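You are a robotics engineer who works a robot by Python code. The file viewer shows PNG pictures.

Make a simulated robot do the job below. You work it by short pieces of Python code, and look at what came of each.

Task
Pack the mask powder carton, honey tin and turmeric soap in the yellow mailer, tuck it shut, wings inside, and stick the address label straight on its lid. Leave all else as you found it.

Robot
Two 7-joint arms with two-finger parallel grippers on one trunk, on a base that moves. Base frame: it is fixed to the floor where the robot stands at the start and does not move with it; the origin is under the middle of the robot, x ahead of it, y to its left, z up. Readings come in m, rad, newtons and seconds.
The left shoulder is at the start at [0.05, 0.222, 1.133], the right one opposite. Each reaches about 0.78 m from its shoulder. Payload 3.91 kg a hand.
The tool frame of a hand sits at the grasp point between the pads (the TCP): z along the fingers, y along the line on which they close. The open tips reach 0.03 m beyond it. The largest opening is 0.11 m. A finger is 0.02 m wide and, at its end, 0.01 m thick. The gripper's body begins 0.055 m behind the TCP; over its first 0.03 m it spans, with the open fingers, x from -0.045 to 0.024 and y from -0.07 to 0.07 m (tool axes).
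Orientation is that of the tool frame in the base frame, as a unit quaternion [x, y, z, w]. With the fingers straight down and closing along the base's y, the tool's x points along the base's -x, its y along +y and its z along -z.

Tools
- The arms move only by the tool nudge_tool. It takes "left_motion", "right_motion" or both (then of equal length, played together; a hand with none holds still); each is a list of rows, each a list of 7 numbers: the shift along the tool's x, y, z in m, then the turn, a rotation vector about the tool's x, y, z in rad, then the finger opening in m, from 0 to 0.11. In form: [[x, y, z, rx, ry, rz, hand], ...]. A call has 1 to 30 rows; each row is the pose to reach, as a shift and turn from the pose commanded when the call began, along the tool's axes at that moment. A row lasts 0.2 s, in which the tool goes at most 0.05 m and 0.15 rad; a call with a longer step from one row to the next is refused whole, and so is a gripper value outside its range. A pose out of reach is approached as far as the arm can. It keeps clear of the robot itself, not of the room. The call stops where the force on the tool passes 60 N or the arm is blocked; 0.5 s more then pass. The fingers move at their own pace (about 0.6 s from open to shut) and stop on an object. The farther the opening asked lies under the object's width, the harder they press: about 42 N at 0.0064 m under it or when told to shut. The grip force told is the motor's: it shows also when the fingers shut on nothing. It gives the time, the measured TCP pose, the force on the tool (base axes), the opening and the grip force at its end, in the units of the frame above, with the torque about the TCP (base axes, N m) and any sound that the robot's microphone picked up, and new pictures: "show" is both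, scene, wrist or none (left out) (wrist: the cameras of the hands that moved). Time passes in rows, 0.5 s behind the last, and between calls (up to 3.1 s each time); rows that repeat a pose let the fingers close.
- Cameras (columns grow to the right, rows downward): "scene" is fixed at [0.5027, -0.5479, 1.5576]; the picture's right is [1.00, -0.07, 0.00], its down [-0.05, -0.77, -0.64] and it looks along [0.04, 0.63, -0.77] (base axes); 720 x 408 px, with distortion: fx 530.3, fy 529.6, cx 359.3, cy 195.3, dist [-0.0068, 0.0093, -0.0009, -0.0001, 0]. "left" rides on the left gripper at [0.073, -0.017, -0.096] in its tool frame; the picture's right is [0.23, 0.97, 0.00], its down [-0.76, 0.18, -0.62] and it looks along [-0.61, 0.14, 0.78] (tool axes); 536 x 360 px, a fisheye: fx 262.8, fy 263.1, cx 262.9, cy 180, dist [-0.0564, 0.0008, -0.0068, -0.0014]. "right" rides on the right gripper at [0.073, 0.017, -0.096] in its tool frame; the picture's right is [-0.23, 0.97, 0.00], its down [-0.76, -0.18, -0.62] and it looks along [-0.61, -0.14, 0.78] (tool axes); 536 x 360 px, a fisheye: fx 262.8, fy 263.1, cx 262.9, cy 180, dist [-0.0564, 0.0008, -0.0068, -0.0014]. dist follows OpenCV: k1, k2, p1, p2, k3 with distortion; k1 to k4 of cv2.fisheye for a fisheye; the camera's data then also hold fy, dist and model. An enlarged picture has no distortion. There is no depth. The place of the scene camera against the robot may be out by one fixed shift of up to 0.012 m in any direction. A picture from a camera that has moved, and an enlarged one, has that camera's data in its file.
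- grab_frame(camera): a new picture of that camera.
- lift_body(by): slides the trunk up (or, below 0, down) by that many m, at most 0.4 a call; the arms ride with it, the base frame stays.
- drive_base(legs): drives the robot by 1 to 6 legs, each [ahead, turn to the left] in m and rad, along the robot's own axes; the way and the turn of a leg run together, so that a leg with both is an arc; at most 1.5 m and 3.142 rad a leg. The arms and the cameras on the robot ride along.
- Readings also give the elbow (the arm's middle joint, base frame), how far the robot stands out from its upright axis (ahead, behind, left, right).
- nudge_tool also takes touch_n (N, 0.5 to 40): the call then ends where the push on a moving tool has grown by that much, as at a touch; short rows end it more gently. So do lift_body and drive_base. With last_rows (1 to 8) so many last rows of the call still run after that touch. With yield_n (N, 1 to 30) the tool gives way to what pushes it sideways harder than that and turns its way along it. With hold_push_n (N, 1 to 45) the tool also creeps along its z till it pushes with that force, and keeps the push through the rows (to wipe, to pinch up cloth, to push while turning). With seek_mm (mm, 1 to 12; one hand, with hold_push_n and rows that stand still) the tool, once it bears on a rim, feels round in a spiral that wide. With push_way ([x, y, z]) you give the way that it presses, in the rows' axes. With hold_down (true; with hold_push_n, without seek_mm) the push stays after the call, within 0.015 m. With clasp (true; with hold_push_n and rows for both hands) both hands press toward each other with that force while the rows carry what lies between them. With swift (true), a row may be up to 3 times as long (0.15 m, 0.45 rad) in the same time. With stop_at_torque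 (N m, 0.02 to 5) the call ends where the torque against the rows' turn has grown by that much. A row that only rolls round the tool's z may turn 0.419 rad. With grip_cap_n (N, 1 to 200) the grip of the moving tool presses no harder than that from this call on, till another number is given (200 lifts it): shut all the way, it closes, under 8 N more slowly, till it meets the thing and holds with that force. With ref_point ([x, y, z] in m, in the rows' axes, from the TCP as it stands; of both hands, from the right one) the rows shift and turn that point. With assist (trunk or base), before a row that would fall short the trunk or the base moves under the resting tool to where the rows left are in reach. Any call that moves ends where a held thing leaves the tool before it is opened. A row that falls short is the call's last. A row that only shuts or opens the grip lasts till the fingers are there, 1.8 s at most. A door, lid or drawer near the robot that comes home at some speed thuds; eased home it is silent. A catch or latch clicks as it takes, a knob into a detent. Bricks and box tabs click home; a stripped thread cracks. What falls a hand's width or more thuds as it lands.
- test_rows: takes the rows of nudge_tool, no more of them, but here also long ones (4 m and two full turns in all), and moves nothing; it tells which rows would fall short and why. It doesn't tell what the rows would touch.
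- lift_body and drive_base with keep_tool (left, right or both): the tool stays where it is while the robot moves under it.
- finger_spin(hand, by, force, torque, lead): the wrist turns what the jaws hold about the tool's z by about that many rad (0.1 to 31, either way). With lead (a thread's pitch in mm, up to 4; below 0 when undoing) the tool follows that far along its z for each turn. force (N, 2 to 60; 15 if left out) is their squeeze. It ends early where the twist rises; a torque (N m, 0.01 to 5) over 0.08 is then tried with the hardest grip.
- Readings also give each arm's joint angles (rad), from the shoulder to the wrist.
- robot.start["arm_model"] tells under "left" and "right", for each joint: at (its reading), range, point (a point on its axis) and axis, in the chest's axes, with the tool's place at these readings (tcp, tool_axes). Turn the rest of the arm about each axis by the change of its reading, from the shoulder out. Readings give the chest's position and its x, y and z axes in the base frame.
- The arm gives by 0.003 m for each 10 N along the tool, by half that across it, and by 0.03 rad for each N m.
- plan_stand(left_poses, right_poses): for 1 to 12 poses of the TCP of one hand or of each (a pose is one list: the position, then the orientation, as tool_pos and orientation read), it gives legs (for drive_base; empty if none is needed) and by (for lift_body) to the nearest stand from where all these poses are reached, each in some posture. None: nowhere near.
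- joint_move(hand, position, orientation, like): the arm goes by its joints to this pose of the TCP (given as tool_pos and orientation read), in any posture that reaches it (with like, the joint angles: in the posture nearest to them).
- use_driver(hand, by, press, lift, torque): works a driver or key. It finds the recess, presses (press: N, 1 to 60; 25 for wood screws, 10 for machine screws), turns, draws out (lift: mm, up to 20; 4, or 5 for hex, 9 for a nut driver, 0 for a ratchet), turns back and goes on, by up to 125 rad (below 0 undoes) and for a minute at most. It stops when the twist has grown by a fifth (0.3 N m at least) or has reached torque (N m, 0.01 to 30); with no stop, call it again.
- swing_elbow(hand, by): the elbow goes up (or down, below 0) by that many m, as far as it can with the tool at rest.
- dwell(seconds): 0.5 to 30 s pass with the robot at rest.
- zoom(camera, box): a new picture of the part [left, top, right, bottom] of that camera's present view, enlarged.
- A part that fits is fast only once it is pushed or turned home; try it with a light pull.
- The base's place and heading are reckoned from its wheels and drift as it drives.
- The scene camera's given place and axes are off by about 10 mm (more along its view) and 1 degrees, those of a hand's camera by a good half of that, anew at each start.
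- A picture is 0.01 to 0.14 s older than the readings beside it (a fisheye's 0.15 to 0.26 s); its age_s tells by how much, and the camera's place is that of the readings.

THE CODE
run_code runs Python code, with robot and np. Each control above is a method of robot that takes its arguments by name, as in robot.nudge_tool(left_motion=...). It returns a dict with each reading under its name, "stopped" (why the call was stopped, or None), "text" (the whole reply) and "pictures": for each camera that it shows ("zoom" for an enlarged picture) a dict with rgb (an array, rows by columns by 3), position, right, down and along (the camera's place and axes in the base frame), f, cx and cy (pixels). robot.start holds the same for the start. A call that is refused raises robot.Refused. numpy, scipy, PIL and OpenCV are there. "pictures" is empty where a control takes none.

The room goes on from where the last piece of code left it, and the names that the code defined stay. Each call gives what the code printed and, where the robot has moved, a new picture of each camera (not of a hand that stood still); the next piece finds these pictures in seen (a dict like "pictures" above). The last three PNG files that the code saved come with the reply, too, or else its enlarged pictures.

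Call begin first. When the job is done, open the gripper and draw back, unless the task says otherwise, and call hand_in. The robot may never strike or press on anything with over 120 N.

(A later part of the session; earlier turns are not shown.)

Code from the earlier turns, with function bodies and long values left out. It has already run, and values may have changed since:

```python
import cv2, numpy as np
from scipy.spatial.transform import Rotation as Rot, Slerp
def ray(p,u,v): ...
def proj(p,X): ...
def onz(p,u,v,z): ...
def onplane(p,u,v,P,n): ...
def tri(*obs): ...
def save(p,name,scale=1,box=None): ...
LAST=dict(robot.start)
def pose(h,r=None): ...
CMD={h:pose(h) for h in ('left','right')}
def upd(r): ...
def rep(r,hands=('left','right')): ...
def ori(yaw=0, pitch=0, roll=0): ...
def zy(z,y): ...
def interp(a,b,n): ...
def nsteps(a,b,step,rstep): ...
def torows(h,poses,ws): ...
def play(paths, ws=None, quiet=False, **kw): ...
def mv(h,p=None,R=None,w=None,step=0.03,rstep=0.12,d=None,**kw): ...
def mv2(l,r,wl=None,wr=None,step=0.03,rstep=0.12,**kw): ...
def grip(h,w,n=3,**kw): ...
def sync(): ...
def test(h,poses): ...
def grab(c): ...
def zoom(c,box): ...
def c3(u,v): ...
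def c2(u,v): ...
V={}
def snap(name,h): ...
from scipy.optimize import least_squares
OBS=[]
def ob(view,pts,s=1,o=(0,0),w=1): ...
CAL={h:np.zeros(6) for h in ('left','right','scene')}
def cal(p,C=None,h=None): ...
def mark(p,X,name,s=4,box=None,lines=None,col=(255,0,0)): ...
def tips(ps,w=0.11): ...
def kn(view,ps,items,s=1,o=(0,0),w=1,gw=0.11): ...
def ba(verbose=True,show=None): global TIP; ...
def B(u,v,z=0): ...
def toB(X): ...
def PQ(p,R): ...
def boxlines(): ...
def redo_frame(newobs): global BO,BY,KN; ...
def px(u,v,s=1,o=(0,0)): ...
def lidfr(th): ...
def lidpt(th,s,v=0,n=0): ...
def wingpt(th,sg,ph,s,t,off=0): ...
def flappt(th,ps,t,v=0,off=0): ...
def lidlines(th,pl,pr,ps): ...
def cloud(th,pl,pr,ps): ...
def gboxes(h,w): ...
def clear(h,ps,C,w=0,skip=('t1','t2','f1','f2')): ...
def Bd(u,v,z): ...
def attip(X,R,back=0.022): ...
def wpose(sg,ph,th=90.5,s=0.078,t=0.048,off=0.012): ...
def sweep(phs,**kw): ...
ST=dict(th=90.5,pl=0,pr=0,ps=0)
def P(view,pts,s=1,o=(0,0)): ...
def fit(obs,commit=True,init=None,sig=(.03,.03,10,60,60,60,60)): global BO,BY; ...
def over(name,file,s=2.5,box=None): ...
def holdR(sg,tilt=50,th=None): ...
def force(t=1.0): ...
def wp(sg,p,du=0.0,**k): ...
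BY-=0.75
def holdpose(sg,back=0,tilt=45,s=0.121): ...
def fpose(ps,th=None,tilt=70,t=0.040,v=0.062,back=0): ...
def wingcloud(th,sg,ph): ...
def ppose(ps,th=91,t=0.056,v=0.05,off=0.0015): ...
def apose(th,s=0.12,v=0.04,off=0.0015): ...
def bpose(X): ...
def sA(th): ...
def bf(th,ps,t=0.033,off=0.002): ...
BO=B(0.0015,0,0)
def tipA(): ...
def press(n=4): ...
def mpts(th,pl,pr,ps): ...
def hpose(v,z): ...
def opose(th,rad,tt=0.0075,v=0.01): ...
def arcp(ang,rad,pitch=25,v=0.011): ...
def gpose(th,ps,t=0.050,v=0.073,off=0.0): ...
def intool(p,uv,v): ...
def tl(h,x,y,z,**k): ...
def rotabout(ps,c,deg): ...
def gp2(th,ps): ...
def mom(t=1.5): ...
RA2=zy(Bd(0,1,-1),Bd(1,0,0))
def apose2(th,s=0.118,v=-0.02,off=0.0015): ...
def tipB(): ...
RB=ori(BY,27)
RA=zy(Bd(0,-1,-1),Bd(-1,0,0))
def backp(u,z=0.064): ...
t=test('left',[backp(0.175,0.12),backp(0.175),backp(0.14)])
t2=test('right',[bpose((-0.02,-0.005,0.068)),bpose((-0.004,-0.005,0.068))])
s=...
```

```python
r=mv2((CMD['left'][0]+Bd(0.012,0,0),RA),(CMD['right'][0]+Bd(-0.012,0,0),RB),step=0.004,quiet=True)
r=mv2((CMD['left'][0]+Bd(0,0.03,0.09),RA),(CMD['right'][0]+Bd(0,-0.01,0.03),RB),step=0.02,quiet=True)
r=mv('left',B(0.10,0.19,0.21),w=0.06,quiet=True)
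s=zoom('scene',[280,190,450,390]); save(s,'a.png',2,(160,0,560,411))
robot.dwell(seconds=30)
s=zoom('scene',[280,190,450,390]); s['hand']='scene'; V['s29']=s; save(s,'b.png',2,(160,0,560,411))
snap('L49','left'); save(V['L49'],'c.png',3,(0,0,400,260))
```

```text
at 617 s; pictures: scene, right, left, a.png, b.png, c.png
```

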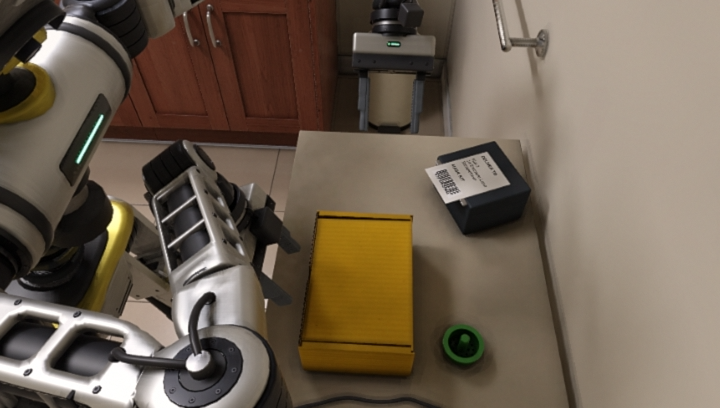

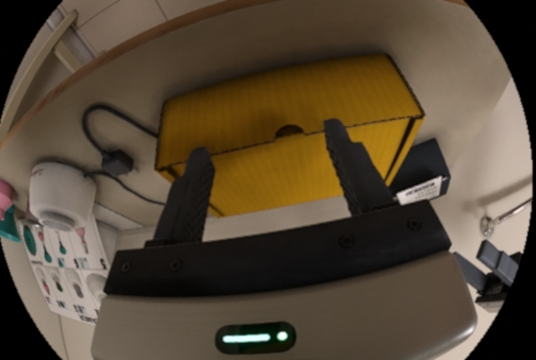

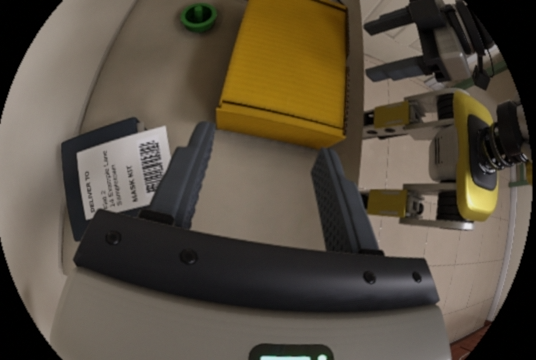

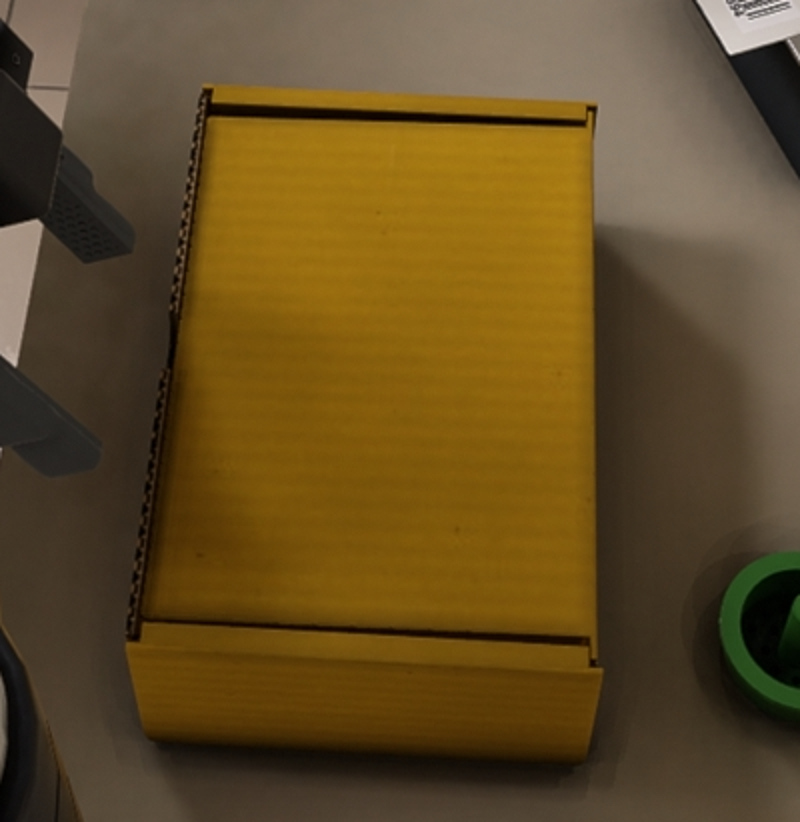

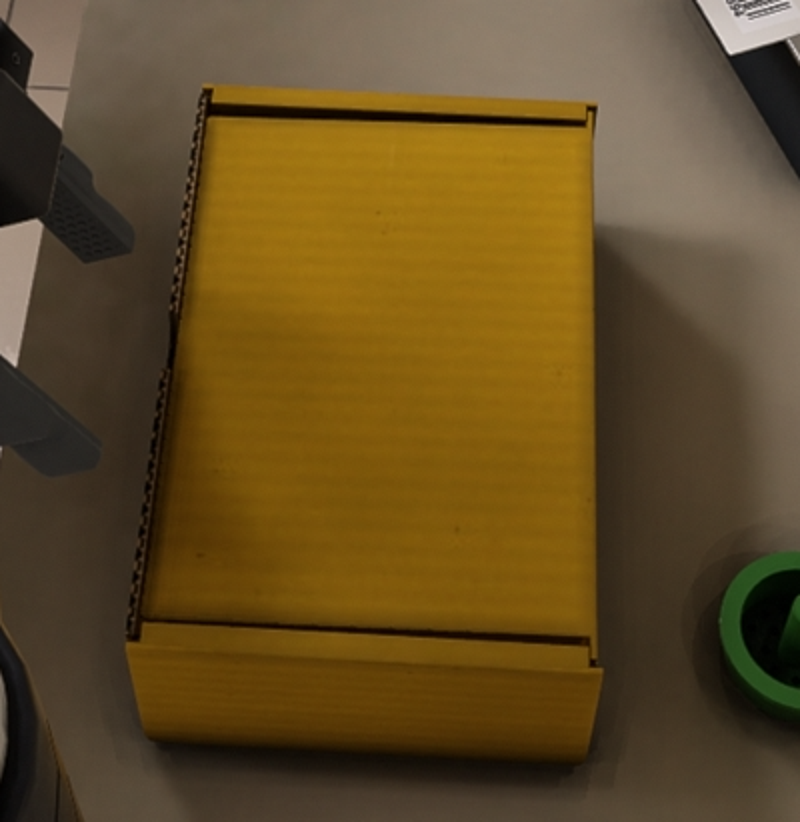

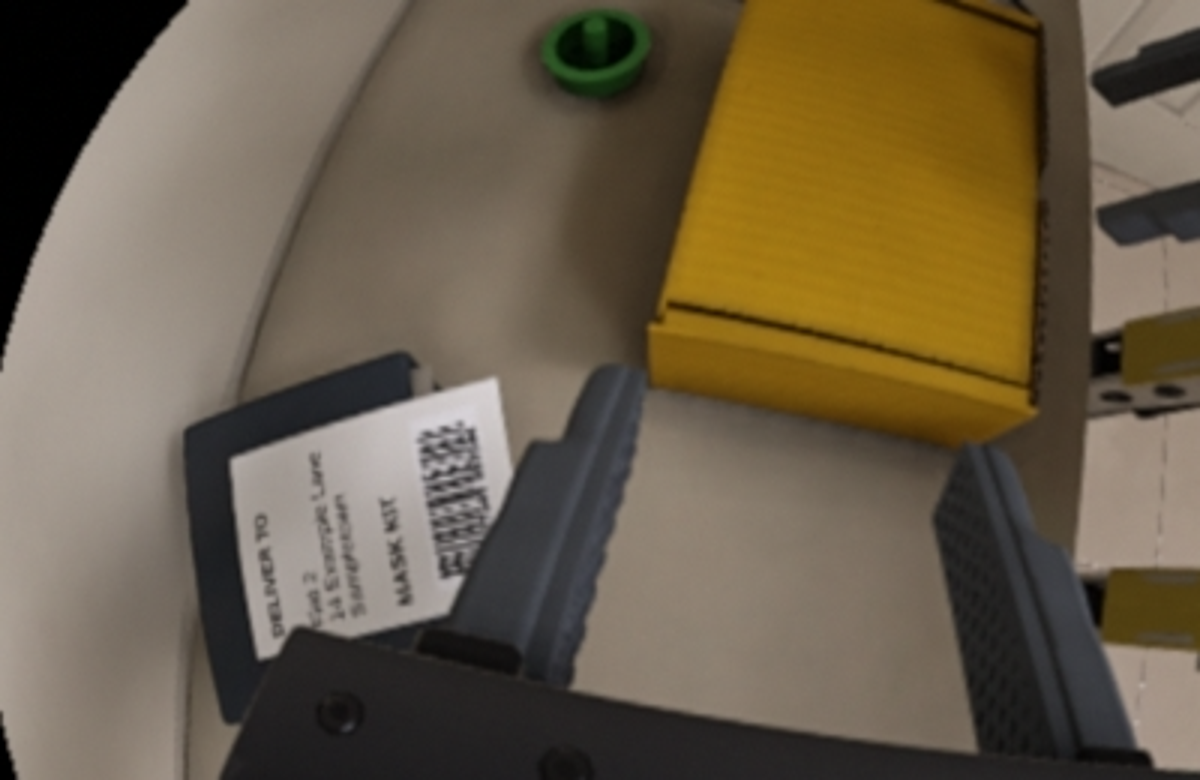

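```python
HU,HZ=0.1425,0.077; ST.update(th=-0.7,ps=89)
fit(P('s29',dict(bFL=(203,85),bFR=(127,643),bBL=(598,105),bBR=(603,670)),2,(160,0)))
ob('L48',dict(lA=(441,624),lB=(406,408),lC=(167,483),lD=(192,679)),3)
ob('L49',dict(lB=(497,377),lC=(229,459),lD=(257,660)),3)
OBS[:]=[o for o in OBS if not(o[0]=='L1' and o[1]=='lB')]
LB={}
for n in ('lA','lB','lC','lD'):
    X,e=tri(*[(cal(V[o[0]]),o[2],o[3]) for o in OBS if o[1]==n]); LB[n]=X; print(n,toB(X),e)
r=mv('right',B(-0.02,-0.10,0.17),quiet=True); r=mv('right',B(0.0,-0.23,0.20),ori(BY+35,20),quiet=True)
def lori(yaw,pitch,side=-1):
    a=np.radians(yaw); p=np.radians(pitch); z=np.array([np.cos(a)*np.cos(p),np.sin(a)*np.cos(p),-np.sin(p)]); x=side*np.array([-np.sin(a),np.cos(a),0])
    return zy(Bd(*z),Bd(*np.cross(z,x)))
for side in (-1,1):
    test('left',[(B(0.08,0.22,0.18),lori(0,40,side)),(B(0.10,0.19,0.11),lori(0,12,side)),(B(0.165,0.175,0.08),lori(2,8,side))])
```

```text
du,dv,dyaw [ 0.0005 -0.0013  0.502 ] th,pl,pr,ps [-0.7 91.5 89.5 89. ] res [ 0.1  0.3 -0.2 -0.   0.  -0.1  0.1 -0.1]
lA [0.164  0.2064 0.0791] [0.0025, 0.0013, 0.0016, 0.0022, 0.0017, 0.0041]
lB [0.1952 0.1388 0.0769] [0.0052, 0.0022, 0.0026, 0.0037]
lC [0.2991 0.1832 0.0784] [0.006, 0.0022, 0.0028, 0.0045]
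lD [0.2684 0.2531 0.0793] [0.0046, 0.0028, 0.0031, 0.0037]
  OFF right [ 0.0005  0.0161 -0.009 ] 0.009571522435234911
  right: pos [ 0.4319 -0.2426  1.0217] z [ 0.445 -0.052 -0.894] y [0.121 0.993 0.002] F [0.3, 0.5, 0.3] M [-0.03, -0.01, -0.02] w 0.0702 g 0.1
  stopped None | right hand out of reach, approached as far as the arm can: row 4 (row 4: joint 4 at its end (1 is at the shoulder); short by 0.017 m and 0.0 rad) / right joints allow a turn about the tool's z of: [4.363, -1.745]
  OFF right [-0.0002  0.1399 -0.037 ] 0.5972166039321788
  right: pos [ 0.4356 -0.2502  1.0237] z [ 0.438 -0.05  -0.897] y [ 0.096  0.995 -0.008] F [0.8, 0.4, 0.1] M [0.01, 0.0, 0.0] w 0.0702 g 0.0
  stopped None | right hand out of reach, approached as far as the arm can: row 1 (row 1: joint 4 at its end (1 is at the shoulder); short by 0.018 m and 0.07 rad) / right joints allow a turn about the tool's z of: [4.538, -1.745]
left hand would fall short: row 2, 3 (row 2: joint 4, 5 at its end (1 is at the shoulder); short by 0.048 m and 0.297 rad; another posture of the arm reaches the last pose; with assist the robot looks for a place from which the rows are in reach)
left hand would fall short: row 2, 3 (row 2: joint 4, 5, 7 at its end (1 is at the shoulder); short by 0.051 m and 0.419 rad; another posture of the arm reaches the last pose; with assist the robot looks for a place from which the rows are in reach)
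at 618 s; pictures: scene, right
```

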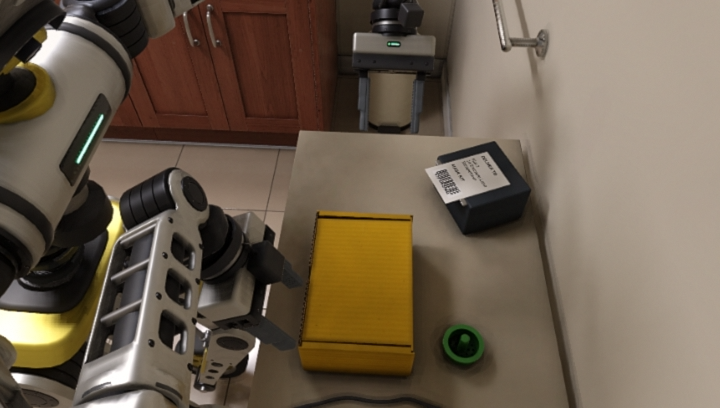

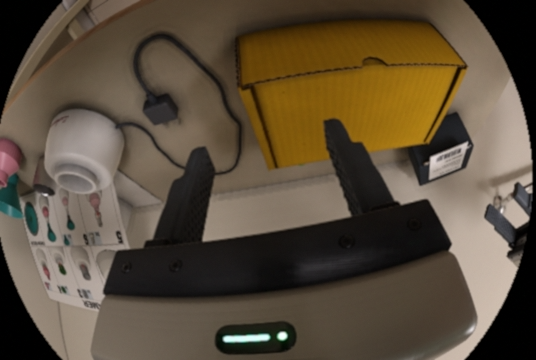

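```python
r=robot.drive_base(legs=[[-0.15,0]]); upd(r); sync(); print(r['stopped'],r['robot x, y, heading'],toB(pose('left')[0]),toB(pose('right')[0]))
for side in (-1,1):
    test('left',[(B(0.03,0.2,0.18),lori(0,40,side)),(B(0.08,0.19,0.11),lori(0,12,side)),(B(0.165,0.175,0.08),lori(2,8,side)),(B(0.13,0.175,0.13),lori(2,8,side)),(B(0.0,0.0,0.12),lori(-20,8,side)),(B(0.0,0.0,0.095),lori(-20,15,side))])
```

```text
None [-0.0207, -0.08, -0.123] [-0.0495  0.1911  0.2097] [-0.1707 -0.092   0.1636]
left hand would fall short: row 2, 3, 4, 5, 6 (row 2: joint 5 at its end (1 is at the shoulder); short by 0.042 m and 0.244 rad; another posture of the arm reaches the last pose; with assist the robot looks for a place from which the rows are in reach)
left hand would fall short: row 2, 3, 4, 5, 6 (row 2: joint 5, 7 at its end (1 is at the shoulder); short by 0.046 m and 0.332 rad; another posture of the arm reaches the last pose; with assist the robot looks for a place from which the rows are in reach)
at 620 s; pictures: scene, right, left
```

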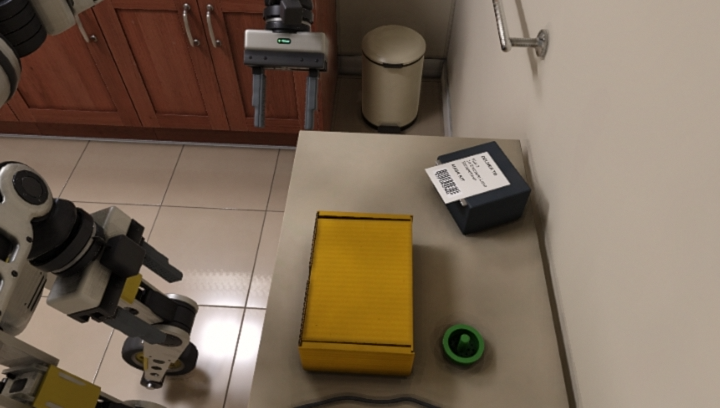

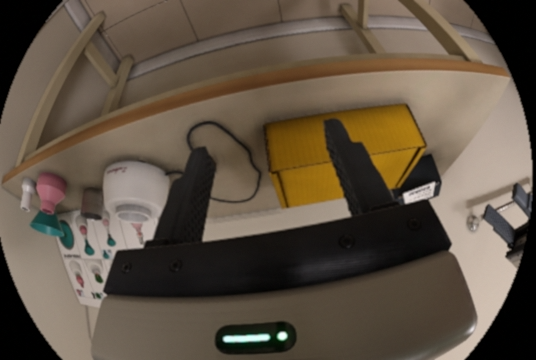

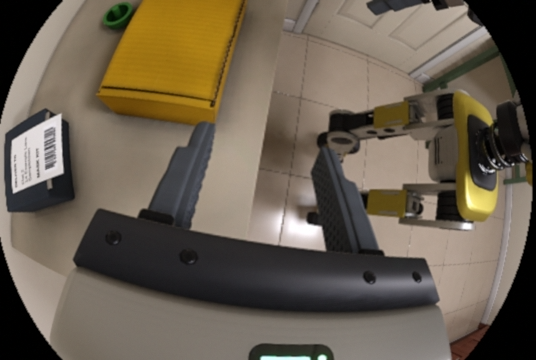

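```python
AM=robot.start['arm_model']
def fk(h,q,chest=None):
    m=AM[h]; R=Rot.identity(); t=np.zeros(3); pts=[]
    for i in range(7):
        p=np.array(m['point'][i]); pts.append(R.apply(p)+t)
        Ri=Rot.from_rotvec(np.array(m['axis'][i])/np.linalg.norm(m['axis'][i])*(q[i]-m['at'][i]))
        t=t+R.apply(p-Ri.apply(p)); R=R*Ri
    cp,cR=chest or (np.array(LAST['chest position']),Rot.from_matrix(np.array(LAST['chest axes']).T))
    return cp+cR.apply(R.apply(m['tcp'])+t),cR*R*Rot.from_matrix(np.array(m['tool_axes']).T),cp+cR.apply(np.array(pts))
print(fk('left',LAST['left_joint angles'])[0],pose('left')[0],LAST['left_joint angles'])
def ik(h,ps,q0,chest=None,wq=0.003):
    lo,hi=np.array(AM[h]['range']).T
    def res(q):
        p,R,_=fk(h,q,chest); return np.r_[p-ps[0],0.2*(R.inv()*ps[1]).as_rotvec(),wq*(q-q0)]
    s=least_squares(res,np.clip(q0,lo+.01,hi-.01),bounds=(lo,hi),max_nfev=40); return s.x,np.linalg.norm(res(s.x)[:6])
rng=np.random.default_rng(0); lo,hi=np.array(AM['left']['range']).T
for side in (-1,1):
    way=[(B(0.05,0.19,0.13),lori(0,12,side)),(B(0.165,0.175,0.08),lori(2,8,side)),(B(0.13,0.175,0.13),lori(2,8,side)),(B(0.0,0.0,0.095),lori(-20,12,side))]
    for k in range(7):
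        q=np.r_[np.array(LAST['left_joint angles'][:4])+rng.normal(0,.3,4),rng.uniform(lo[4:],hi[4:])]; Q=[]; E=[]
        q,_=ik('left',way[0],q,wq=0.001)
        for w in way: q,e=ik('left',w,q); Q.append(q); E.append(e)
        Q=np.array(Q); mg=np.minimum(Q-lo,hi-Q).min()
        if max(E)<0.003: print(side,round(mg,2),Q[1].round(2),Q[3].round(2),toB(fk('left',Q[1])[2][3]).round(2))
```

```text
[0.4365 0.0343 1.071 ] [0.4368 0.0339 1.0704] [1.597, 1.054, -1.473, 1.749, -0.908, 1.203, -0.969]
-1 0.0 [ 0.8   0.45 -1.05  1.41  2.64  0.82 -0.13] [ 0.71  0.38 -1.25  1.93  2.73  1.06 -0.35] [-0.24  0.36  0.12]
-1 0.0 [ 1.2   0.53 -1.67  1.41 -0.34 -0.97 -2.84] [ 1.21  0.41 -1.78  1.93 -0.29 -1.23 -3.  ] [-0.2   0.38  0.2 ]
1 0.47 [ 0.89  0.49 -1.19  1.41 -0.47 -0.86 -0.02] [ 0.82  0.41 -1.36  1.93 -0.39 -1.1  -0.24] [-0.23  0.37  0.14]
1 0.47 [ 1.21  0.53 -1.7   1.41 -0.33 -0.98  0.32] [ 1.2   0.41 -1.78  1.93 -0.3  -1.23  0.13] [-0.19  0.38  0.21]
1 0.47 [ 1.3   0.51 -1.83  1.41 -0.29 -1.    0.41] [ 1.3   0.38 -1.88  1.93 -0.26 -1.25  0.23] [-0.19  0.37  0.23]
1 0.0 [ 0.79  0.45 -1.03  1.41  2.64  0.82  3.  ] [ 0.7   0.38 -1.24  1.93  2.73  1.06  2.78] [-0.24  0.36  0.12]
at 620 s; pictures: none, as the robot has not moved
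```

```python
r=mv('left',B(-0.05,0.22,0.28),w=0.03,quiet=True)
tg=(B(0.03,0.22,0.24),lori(0,15,1))
qt,e=ik('left',tg,np.array([1.3,0.51,-1.7,1.6,-0.29,-0.8,0.35])); print(qt,e)
q0=np.array(LAST['left_joint angles'])
for a in np.linspace(0,1,6): print(toB(fk('left',q0+(qt-q0)*a)[0]))
r=robot.joint_move(hand='left',position=tg[0].tolist(),orientation=tg[1].as_quat().tolist(),like=qt.tolist()); upd(r); sync(); rep(r,['left']); print(r['left_joint angles'])
```

```text
[ 1.6024  1.0008 -1.6653  2.2373  0.2262 -1.2328 -0.0239] 7.39313149483724e-05
[-0.0505  0.2201  0.2794]
[-0.0278  0.1457  0.3178]
[0.0009 0.1149 0.3523]
[0.034  0.1252 0.3535]
[0.0517 0.1644 0.3104]
[0.03 0.22 0.24]
  left: pos [0.5203 0.0521 1.1001] z [ 0.958 -0.114 -0.262] y [ 0.26  -0.033  0.965] F [0.4, 0.2, 0.8] M [0.01, 0.01, 0.02] w 0.0303 g 0.0
  stopped None | 
[1.464, 0.998, -1.515, 2.236, 0.216, -1.253, -0.103]
at 625 s; pictures: scene, left
```

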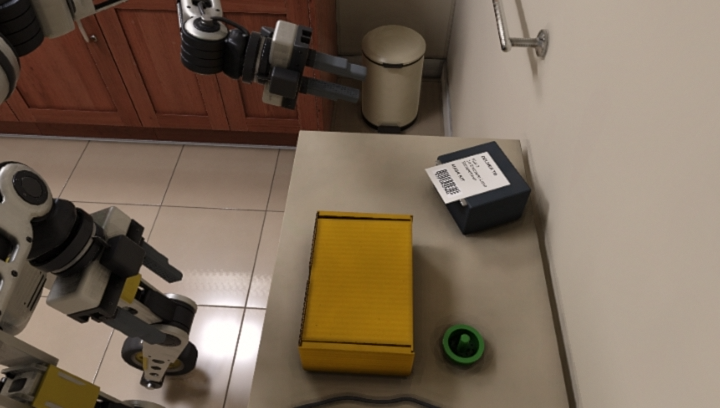

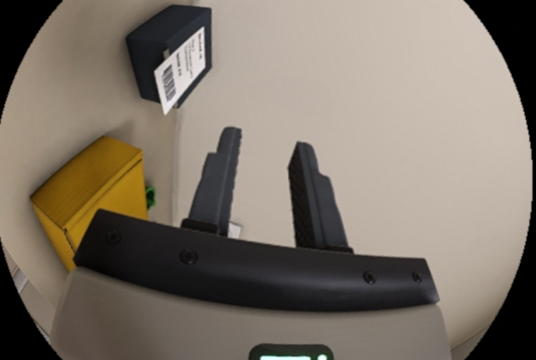

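```python
snap('L50','left')
t=test('left',[(B(0.09,0.20,0.14),lori(0,10,1)),(B(0.10,0.195,0.10),lori(0,10,1)),(B(0.165,0.178,0.08),lori(0,8,1)),(B(0.13,0.178,0.13),lori(0,8,1)),(B(0.0,0.1,0.17),lori(-10,8,1)),(B(0.0,0.0,0.095),lori(-22,12,1))])
t2=test('right',[(B(-0.05,-0.08,0.19),ori(BY+20,20)),(B(0.11,0.0,0.17),ori(BY+50,25))])
if 'every row' in t['text']:
    r=mv('left',B(0.09,0.20,0.14),lori(0,10,1),quiet=True); r=mv('left',B(0.10,0.195,0.10),lori(0,10,1),step=0.015)
    snap('L51','left'); save(V['L51'],'a.png',4,(110,20,370,220))
if 'every row' in t2['text']:
    r=mv('right',B(-0.05,-0.08,0.19),ori(BY+20,20),w=0.11,quiet=True); r=mv('right',B(0.11,0.0,0.17),ori(BY+50,25))
    snap('R37','right'); save(V['R37'],'b.png',4,(150,20,430,220))
s=zoom('scene',[330,110,530,250]); s['hand']='scene'; V['s30']=s; save(s,'c.png',1.5)
```

```text
every row is in reach
right hand would fall short: row 2 (row 2: joint 7 at its end (1 is at the shoulder); short by 0.027 m and 0.087 rad; another posture of the arm reaches the last pose; with assist the robot looks for a place from which the rows are in reach)
  left: pos [0.5852 0.0217 0.9617] z [ 0.978 -0.114 -0.172] y [ 0.17  -0.02   0.985] F [-0.4, -1.0, 0.2] M [0.02, -0.01, -0.01] w 0.0303 g 0.1
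  stopped None | left joints allow a turn about the tool's z of: [3.84, -4.363]
at 628 s; pictures: scene, left, a.png, c.png
```

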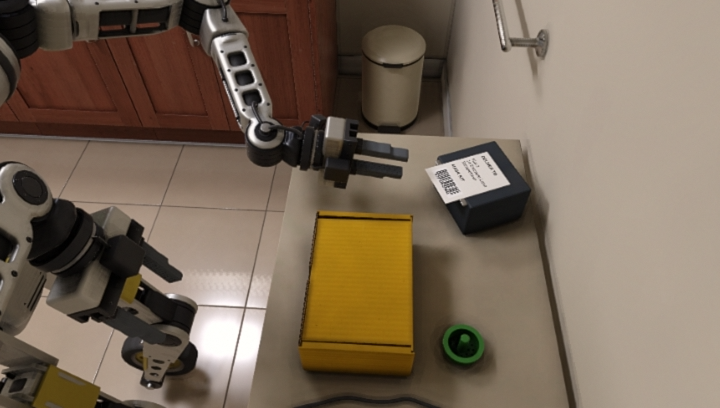

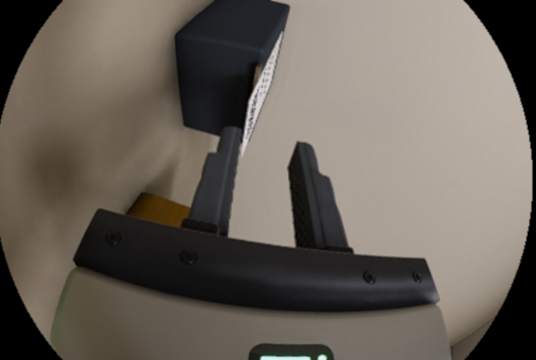

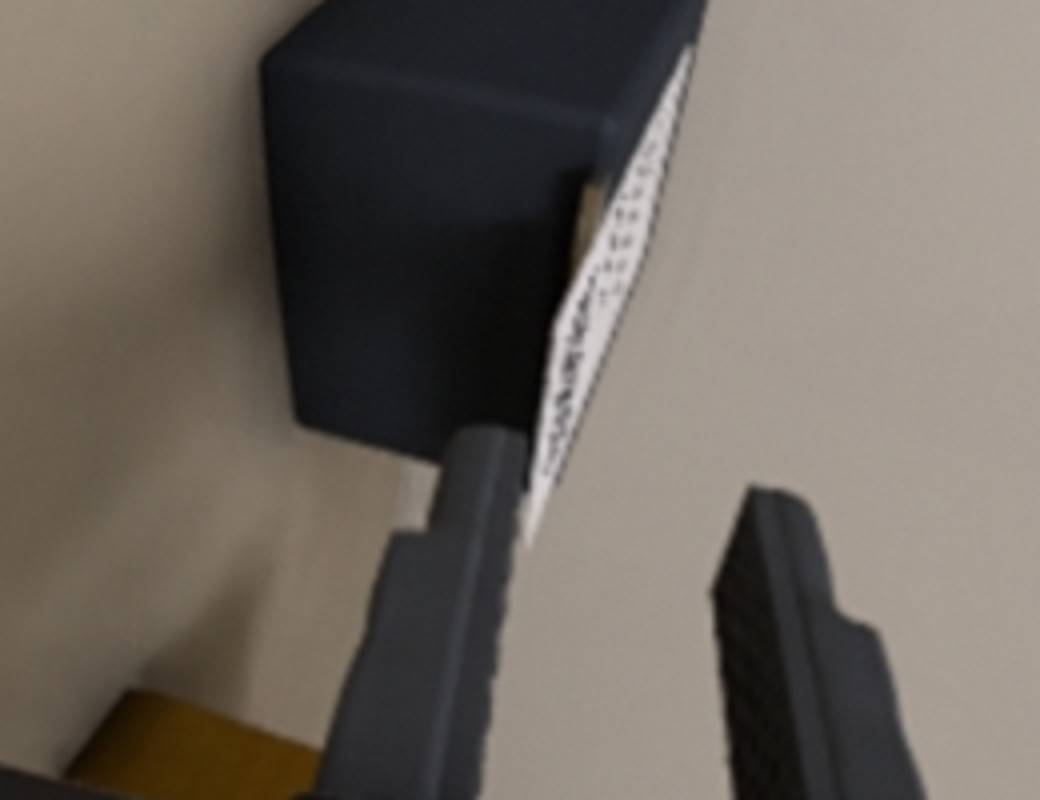

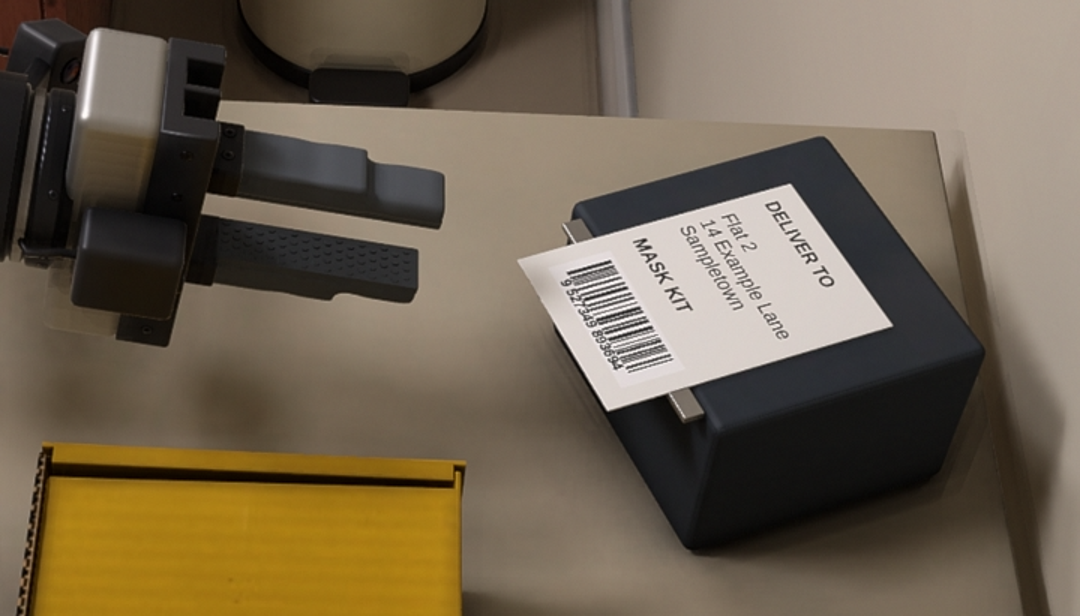

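```python
t2=test('right',[(B(-0.05,-0.08,0.19),ori(BY+20,20)),(B(0.10,0.0,0.17),ori(BY+35,30))])
if 'every row' in t2['text']:
    r=mv('right',B(-0.05,-0.08,0.19),ori(BY+20,20),w=0.11,quiet=True); r=mv('right',B(0.10,0.0,0.17),ori(BY+35,30))
    snap('R37','right'); mark(cal(V['R37']),list(LB.values()),'b.png',4,(190,20,470,220),boxlines())
mark(cal(V['L50']),list(LB.values()),'a.png',4,(10,0,260,240),boxlines())
mark(cal(V['L51']),list(LB.values()),'c.png',6,(170,10,330,170))
```

```text
every row is in reach
  right: pos [ 0.5639 -0.173   1.031 ] z [ 0.439  0.235 -0.867] y [-0.475  0.88  -0.002] F [0.5, 0.1, -0.2] M [0.01, -0.01, -0.03] w 0.1102 g 0.1
  stopped None | right joints allow a turn about the tool's z of: [5.76, -0.175]
at 631 s; pictures: scene, right, b.png, a.png, c.png
```

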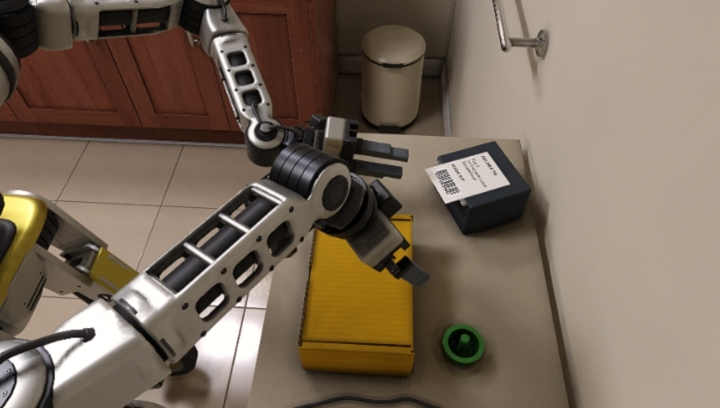

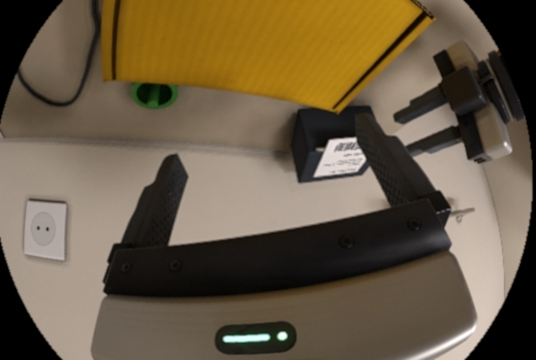

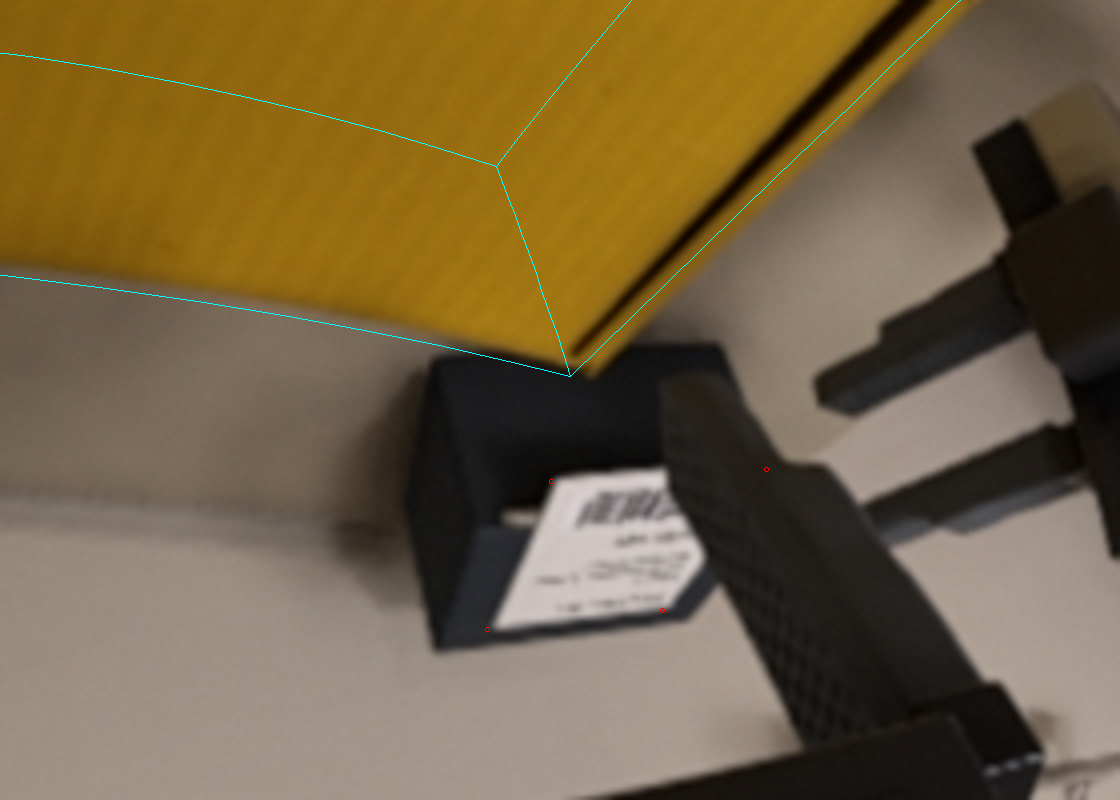

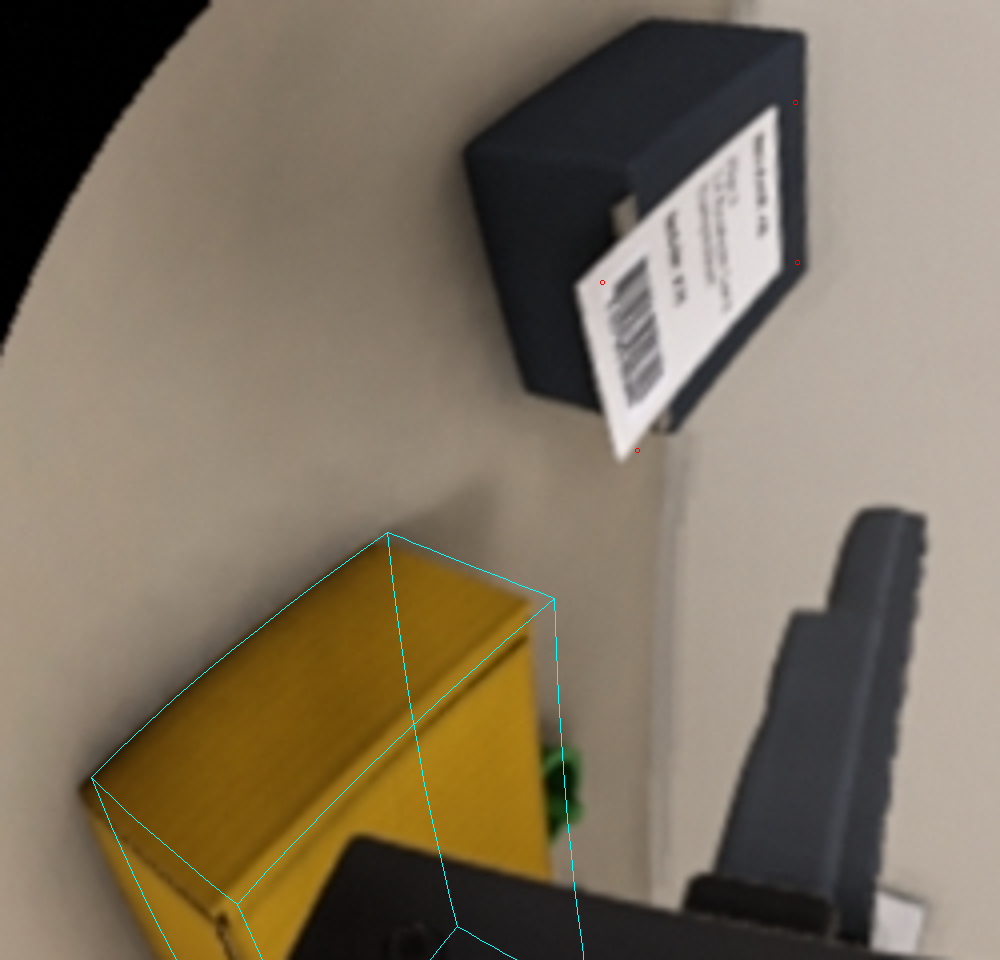

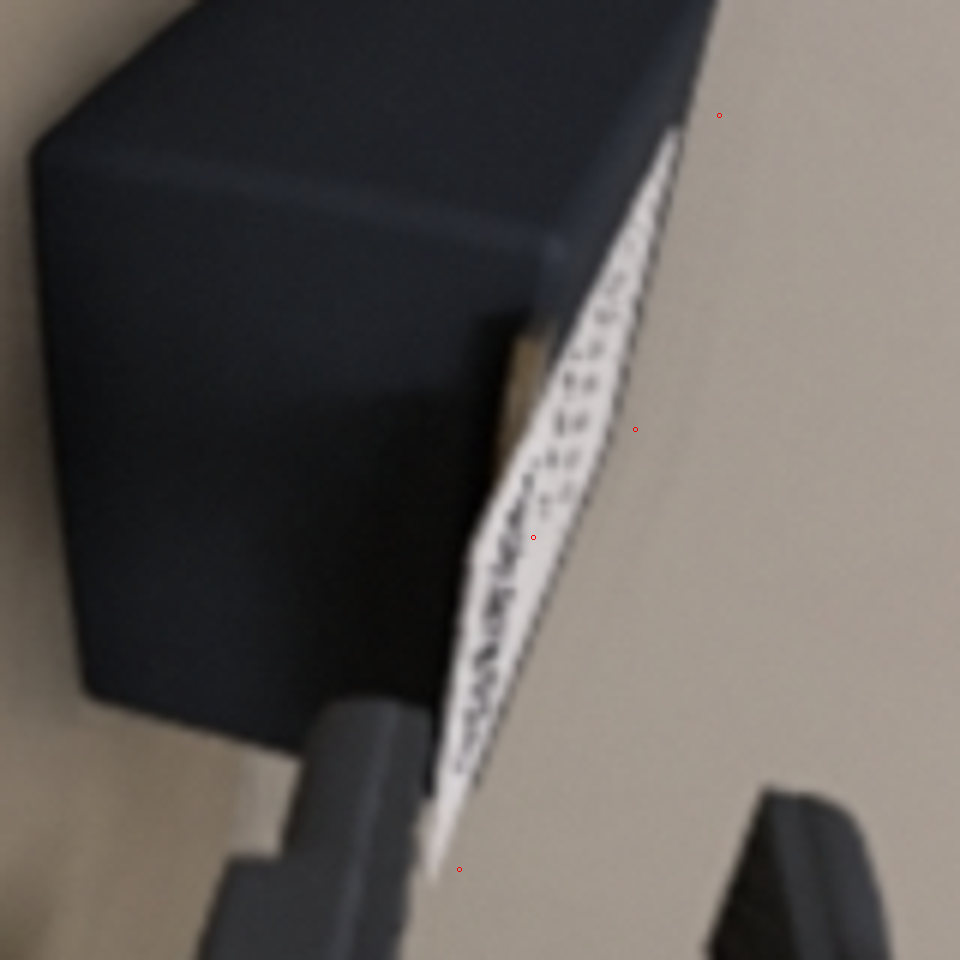

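```python
A50=dict(lA=(576,286),lB=(621,462),lC=(781,268),lD=(776,105)); A51=dict(lA=(470,548),lB=(432,886),lC=(606,445),lD=(677,125))
L2={}
for n in A50:
    X,e=tri((cal(V['L50']),*px(*A50[n],4,(10,0))),(cal(V['L51']),*px(*A51[n],6,(170,10)))); L2[n]=X; print(n,toB(X),e,toB(LB[n]))
for n,a,b in (('disp bottom',(465,155),(30,160)),('disp top',(632,160),(548,243)),('bar',(612,207),(512,340))):
    print(n,toB(tri((cal(V['L50']),*px(*a,4,(10,0))),(cal(V['L51']),*px(*b,6,(170,10))))[0]))
sc=cal(V['s30'])
for n,uv in dict(lA=(517,259),lB=(608,412),lC=(892,326),lD=(790,184),barL=(563,224),barR=(683,419),barRb=(704,412)).items(): print(n,toB(onz(sc,*px(*uv,1.5),BO[2]+0.0765)))
ps=pose('left'); print('tip',toB(ps[0]+ps[1].apply([-.009,.016,.028])),toB(onz(sc,*px(444,228,1.5),(ps[0]+ps[1].apply([-.009,.016,.028]))[2])))
```

```text
lA [0.1595 0.2051 0.0729] [0.0003, 0.0003] [0.164  0.2064 0.0791]
lB [0.1907 0.1363 0.0737] [0.001, 0.001] [0.1952 0.1388 0.0769]
lC [0.2936 0.1805 0.074 ] [0.0005, 0.0005] [0.2991 0.1832 0.0784]
lD [0.2663 0.2503 0.073 ] [0.0008, 0.0008] [0.2684 0.2531 0.0793]
disp bottom [ 0.1865  0.2348 -0.0025]
disp top [0.1862 0.2379 0.0691]
bar [0.1793 0.225  0.0689]
lA [0.1653 0.2072 0.0765]
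lB [0.1955 0.1363 0.0765]
lC [0.2997 0.1825 0.0765]
lD [0.2698 0.2523 0.0765]
barL [0.1828 0.226  0.0765]
barR [0.2215 0.1347 0.0765]
barRb [0.2291 0.1383 0.0765]
tip [0.1296 0.1874 0.1122] [0.1356 0.1874 0.1122]
at 631 s; pictures: none, as the robot has not moved
```

```python
def shiftframe(d):
    global BO
    BO=BO+d; s0=V['Sc']; M=np.stack([s0['right'],s0['down'],s0['along']],1); CAL['scene'][:3]+=M.T@d
d=Bd(-0.0057,-0.0005,0); shiftframe(d)
LA,LBb,LC,LD=[L2[n].copy() for n in ('lA','lB','lC','lD')]
eL=(LC+LD-LA-LBb); eL[2]=0; eL/=np.linalg.norm(eL); print(np.degrees(np.arctan2(eL[1],eL[0]))-BY)
RG=lori(3,4,1)
tipg=(LA+LBb)/2+eL*0.017; tipg[2]=BO[2]+0.0735
def gl(back,dz=0): return tipg+[0,0,dz]-RG.apply([0,0,0.028])-Bd(np.cos(np.radians(3)),np.sin(np.radians(3)),0)*back,RG
print(toB(gl(0)[0]),clear('left',gl(0),cloud(0,90,90,90)))
r=mv('right',B(0.08,-0.05,0.19),quiet=True)
r=mv('left',*gl(0.04,0.005),w=0.018,step=0.01,quiet=True)
r=mv('left',*gl(0.028),step=0.004,touch_n=3)
snap('L52','left'); save(V['L52'],'a.png',6,(190,40,350,200))
snap('R38','right'); save(V['R38'],'b.png',5,(290,50,490,210))
s=zoom('scene',[370,125,490,225]); save(s,'c.png',1.5)
```

```text
23.100882395504158
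[0.1685 0.1764 0.0755] ('wrist', 0.014)
  left: pos [ 0.6179 -0.0033  0.9372] z [ 0.995 -0.07  -0.07 ] y [ 0.07  -0.     0.998] F [-0.3, 0.1, -0.9] M [0.0, 0.0, -0.01] w 0.0184 g 0.1
  stopped None | left joints allow a turn about the tool's z of: [3.84, -4.014]
at 635 s; pictures: scene, right, left, a.png, b.png, c.png
```

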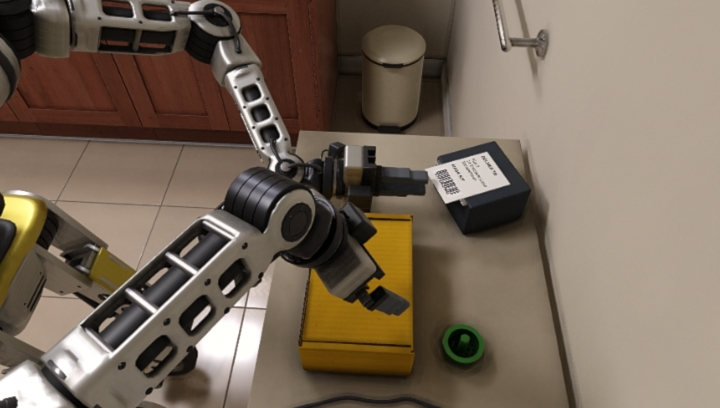

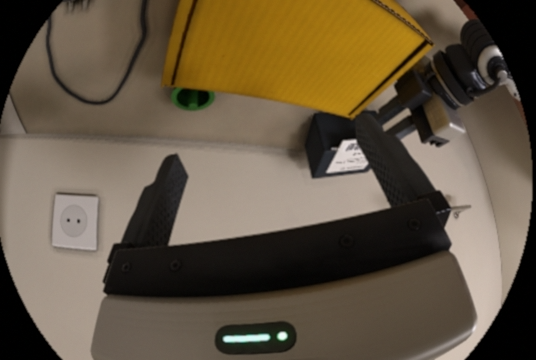

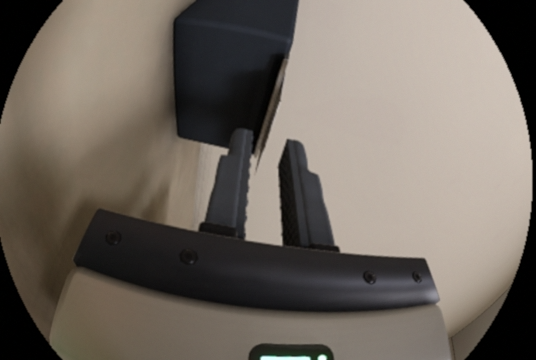

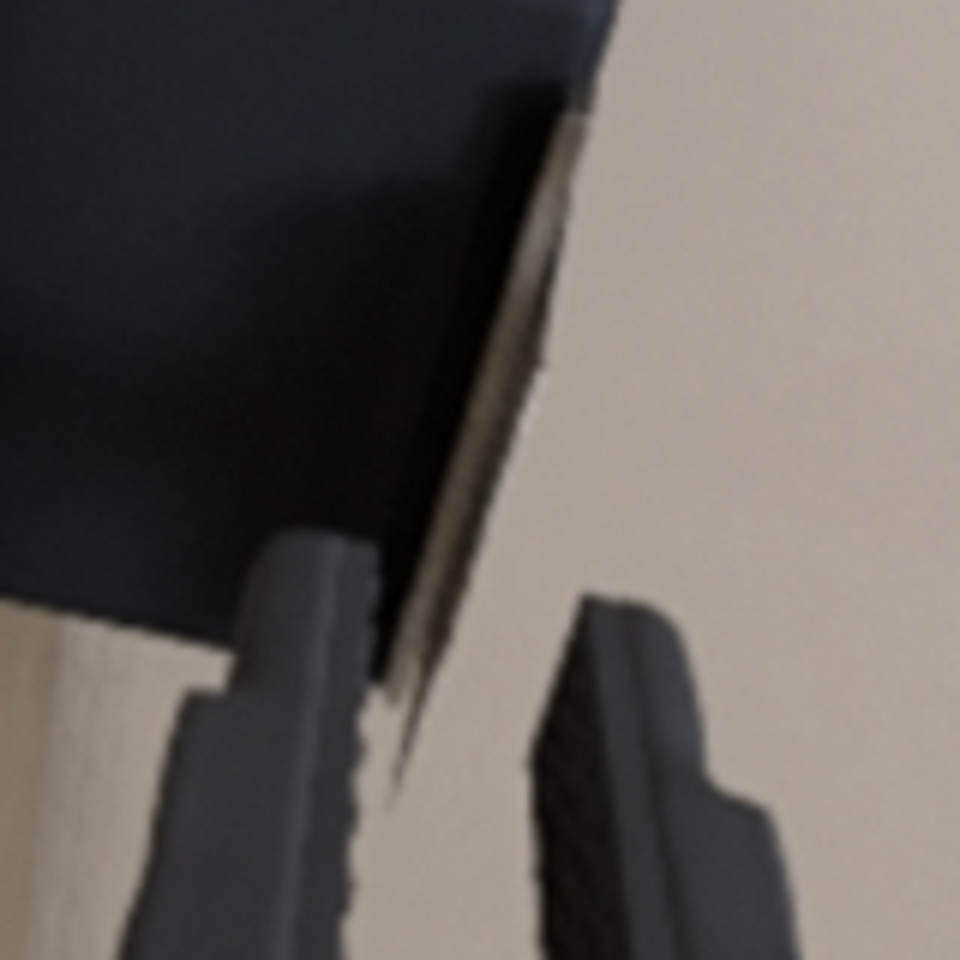

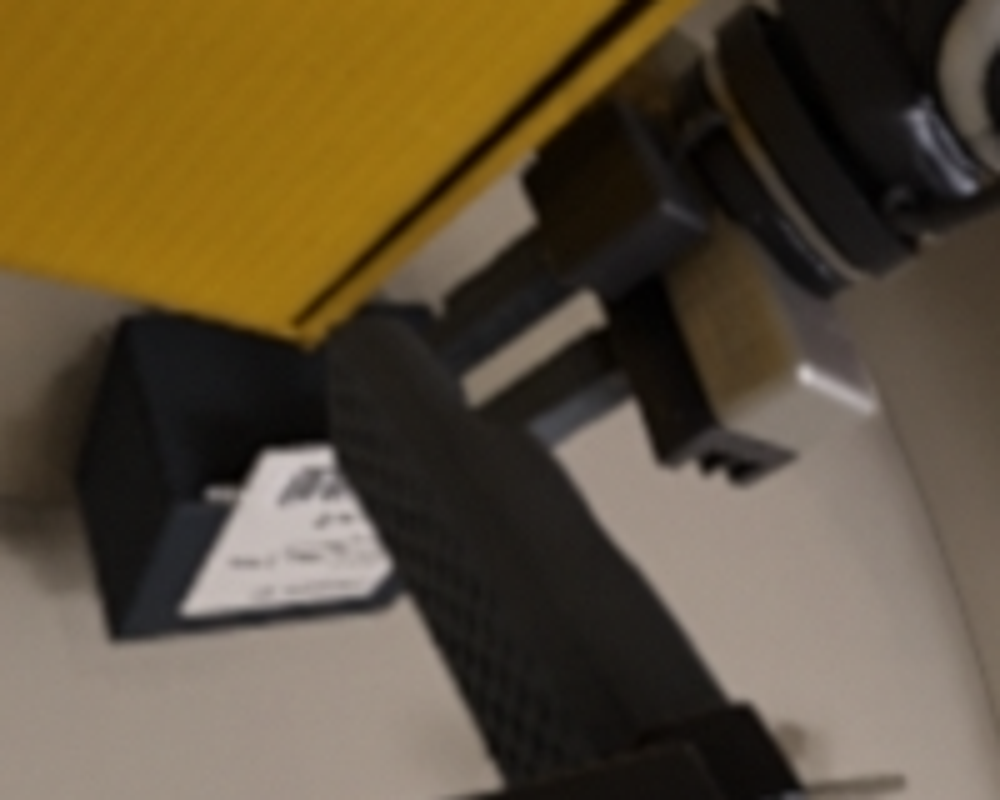

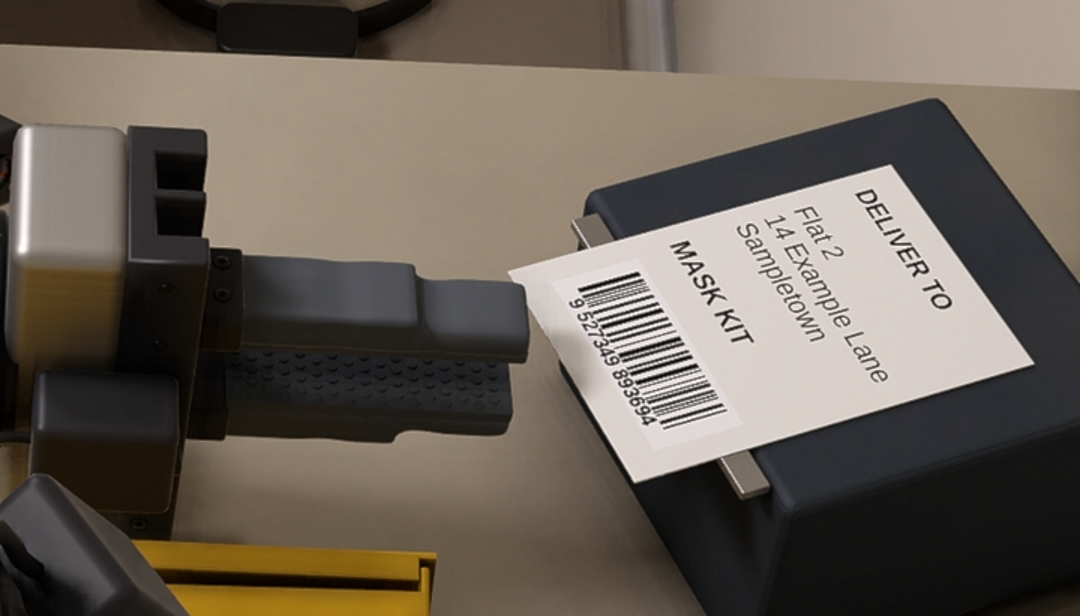

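```python
p=V['L52']; zs=[]
for uv in ((545,370),(465,610),(395,795)):
    X=onplane(cal(p),*px(*uv,6,(190,40)),LA,eL); print(toB(X),p['tcp'][1].inv().apply(X-p['tcp'][0])); zs.append(X[2]-p['tcp'][0][2])
print('rel z',zs,'cmd tcp z',CMD['left'][0][2],'meas',p['tcp'][0][2])
# want the label at the height of the pad centre (0.018 along the tool)
dz=np.mean(zs)+0.02*np.sin(np.radians(4)); print(dz)
dz=float(np.clip(dz,-0.003,0.003))
r=mv('left',*gl(0.0,dz),step=0.002,touch_n=2)
snap('L53','left'); save(V['L53'],'a.png',6,(190,40,350,200))
s=zoom('scene',[370,125,490,225]); save(s,'c.png',1.5)
```

```text
[0.1648 0.2063 0.0736] [ 0.0289 -0.0009  0.0259]
[0.1785 0.1742 0.0739] [-0.0038  0.      0.038 ]
[0.1933 0.1396 0.0731] [-0.0391  0.      0.0511]
rel z [np.float64(-0.002869449645050426), np.float64(-0.002600768439875889), np.float64(-0.003379838416540326)] cmd tcp z 0.9361531812648355 meas 0.9372
-0.0015548893589397074
  left: pos [ 0.6471 -0.0052  0.9354] z [ 0.995 -0.07  -0.07 ] y [ 0.07  -0.     0.998] F [-0.6, 0.3, -1.0] M [-0.01, 0.02, -0.02] w 0.0184 g 0.1
  stopped None | left joints allow a turn about the tool's z of: [4.014, -4.189]
at 639 s; pictures: scene, left, a.png, c.png
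```

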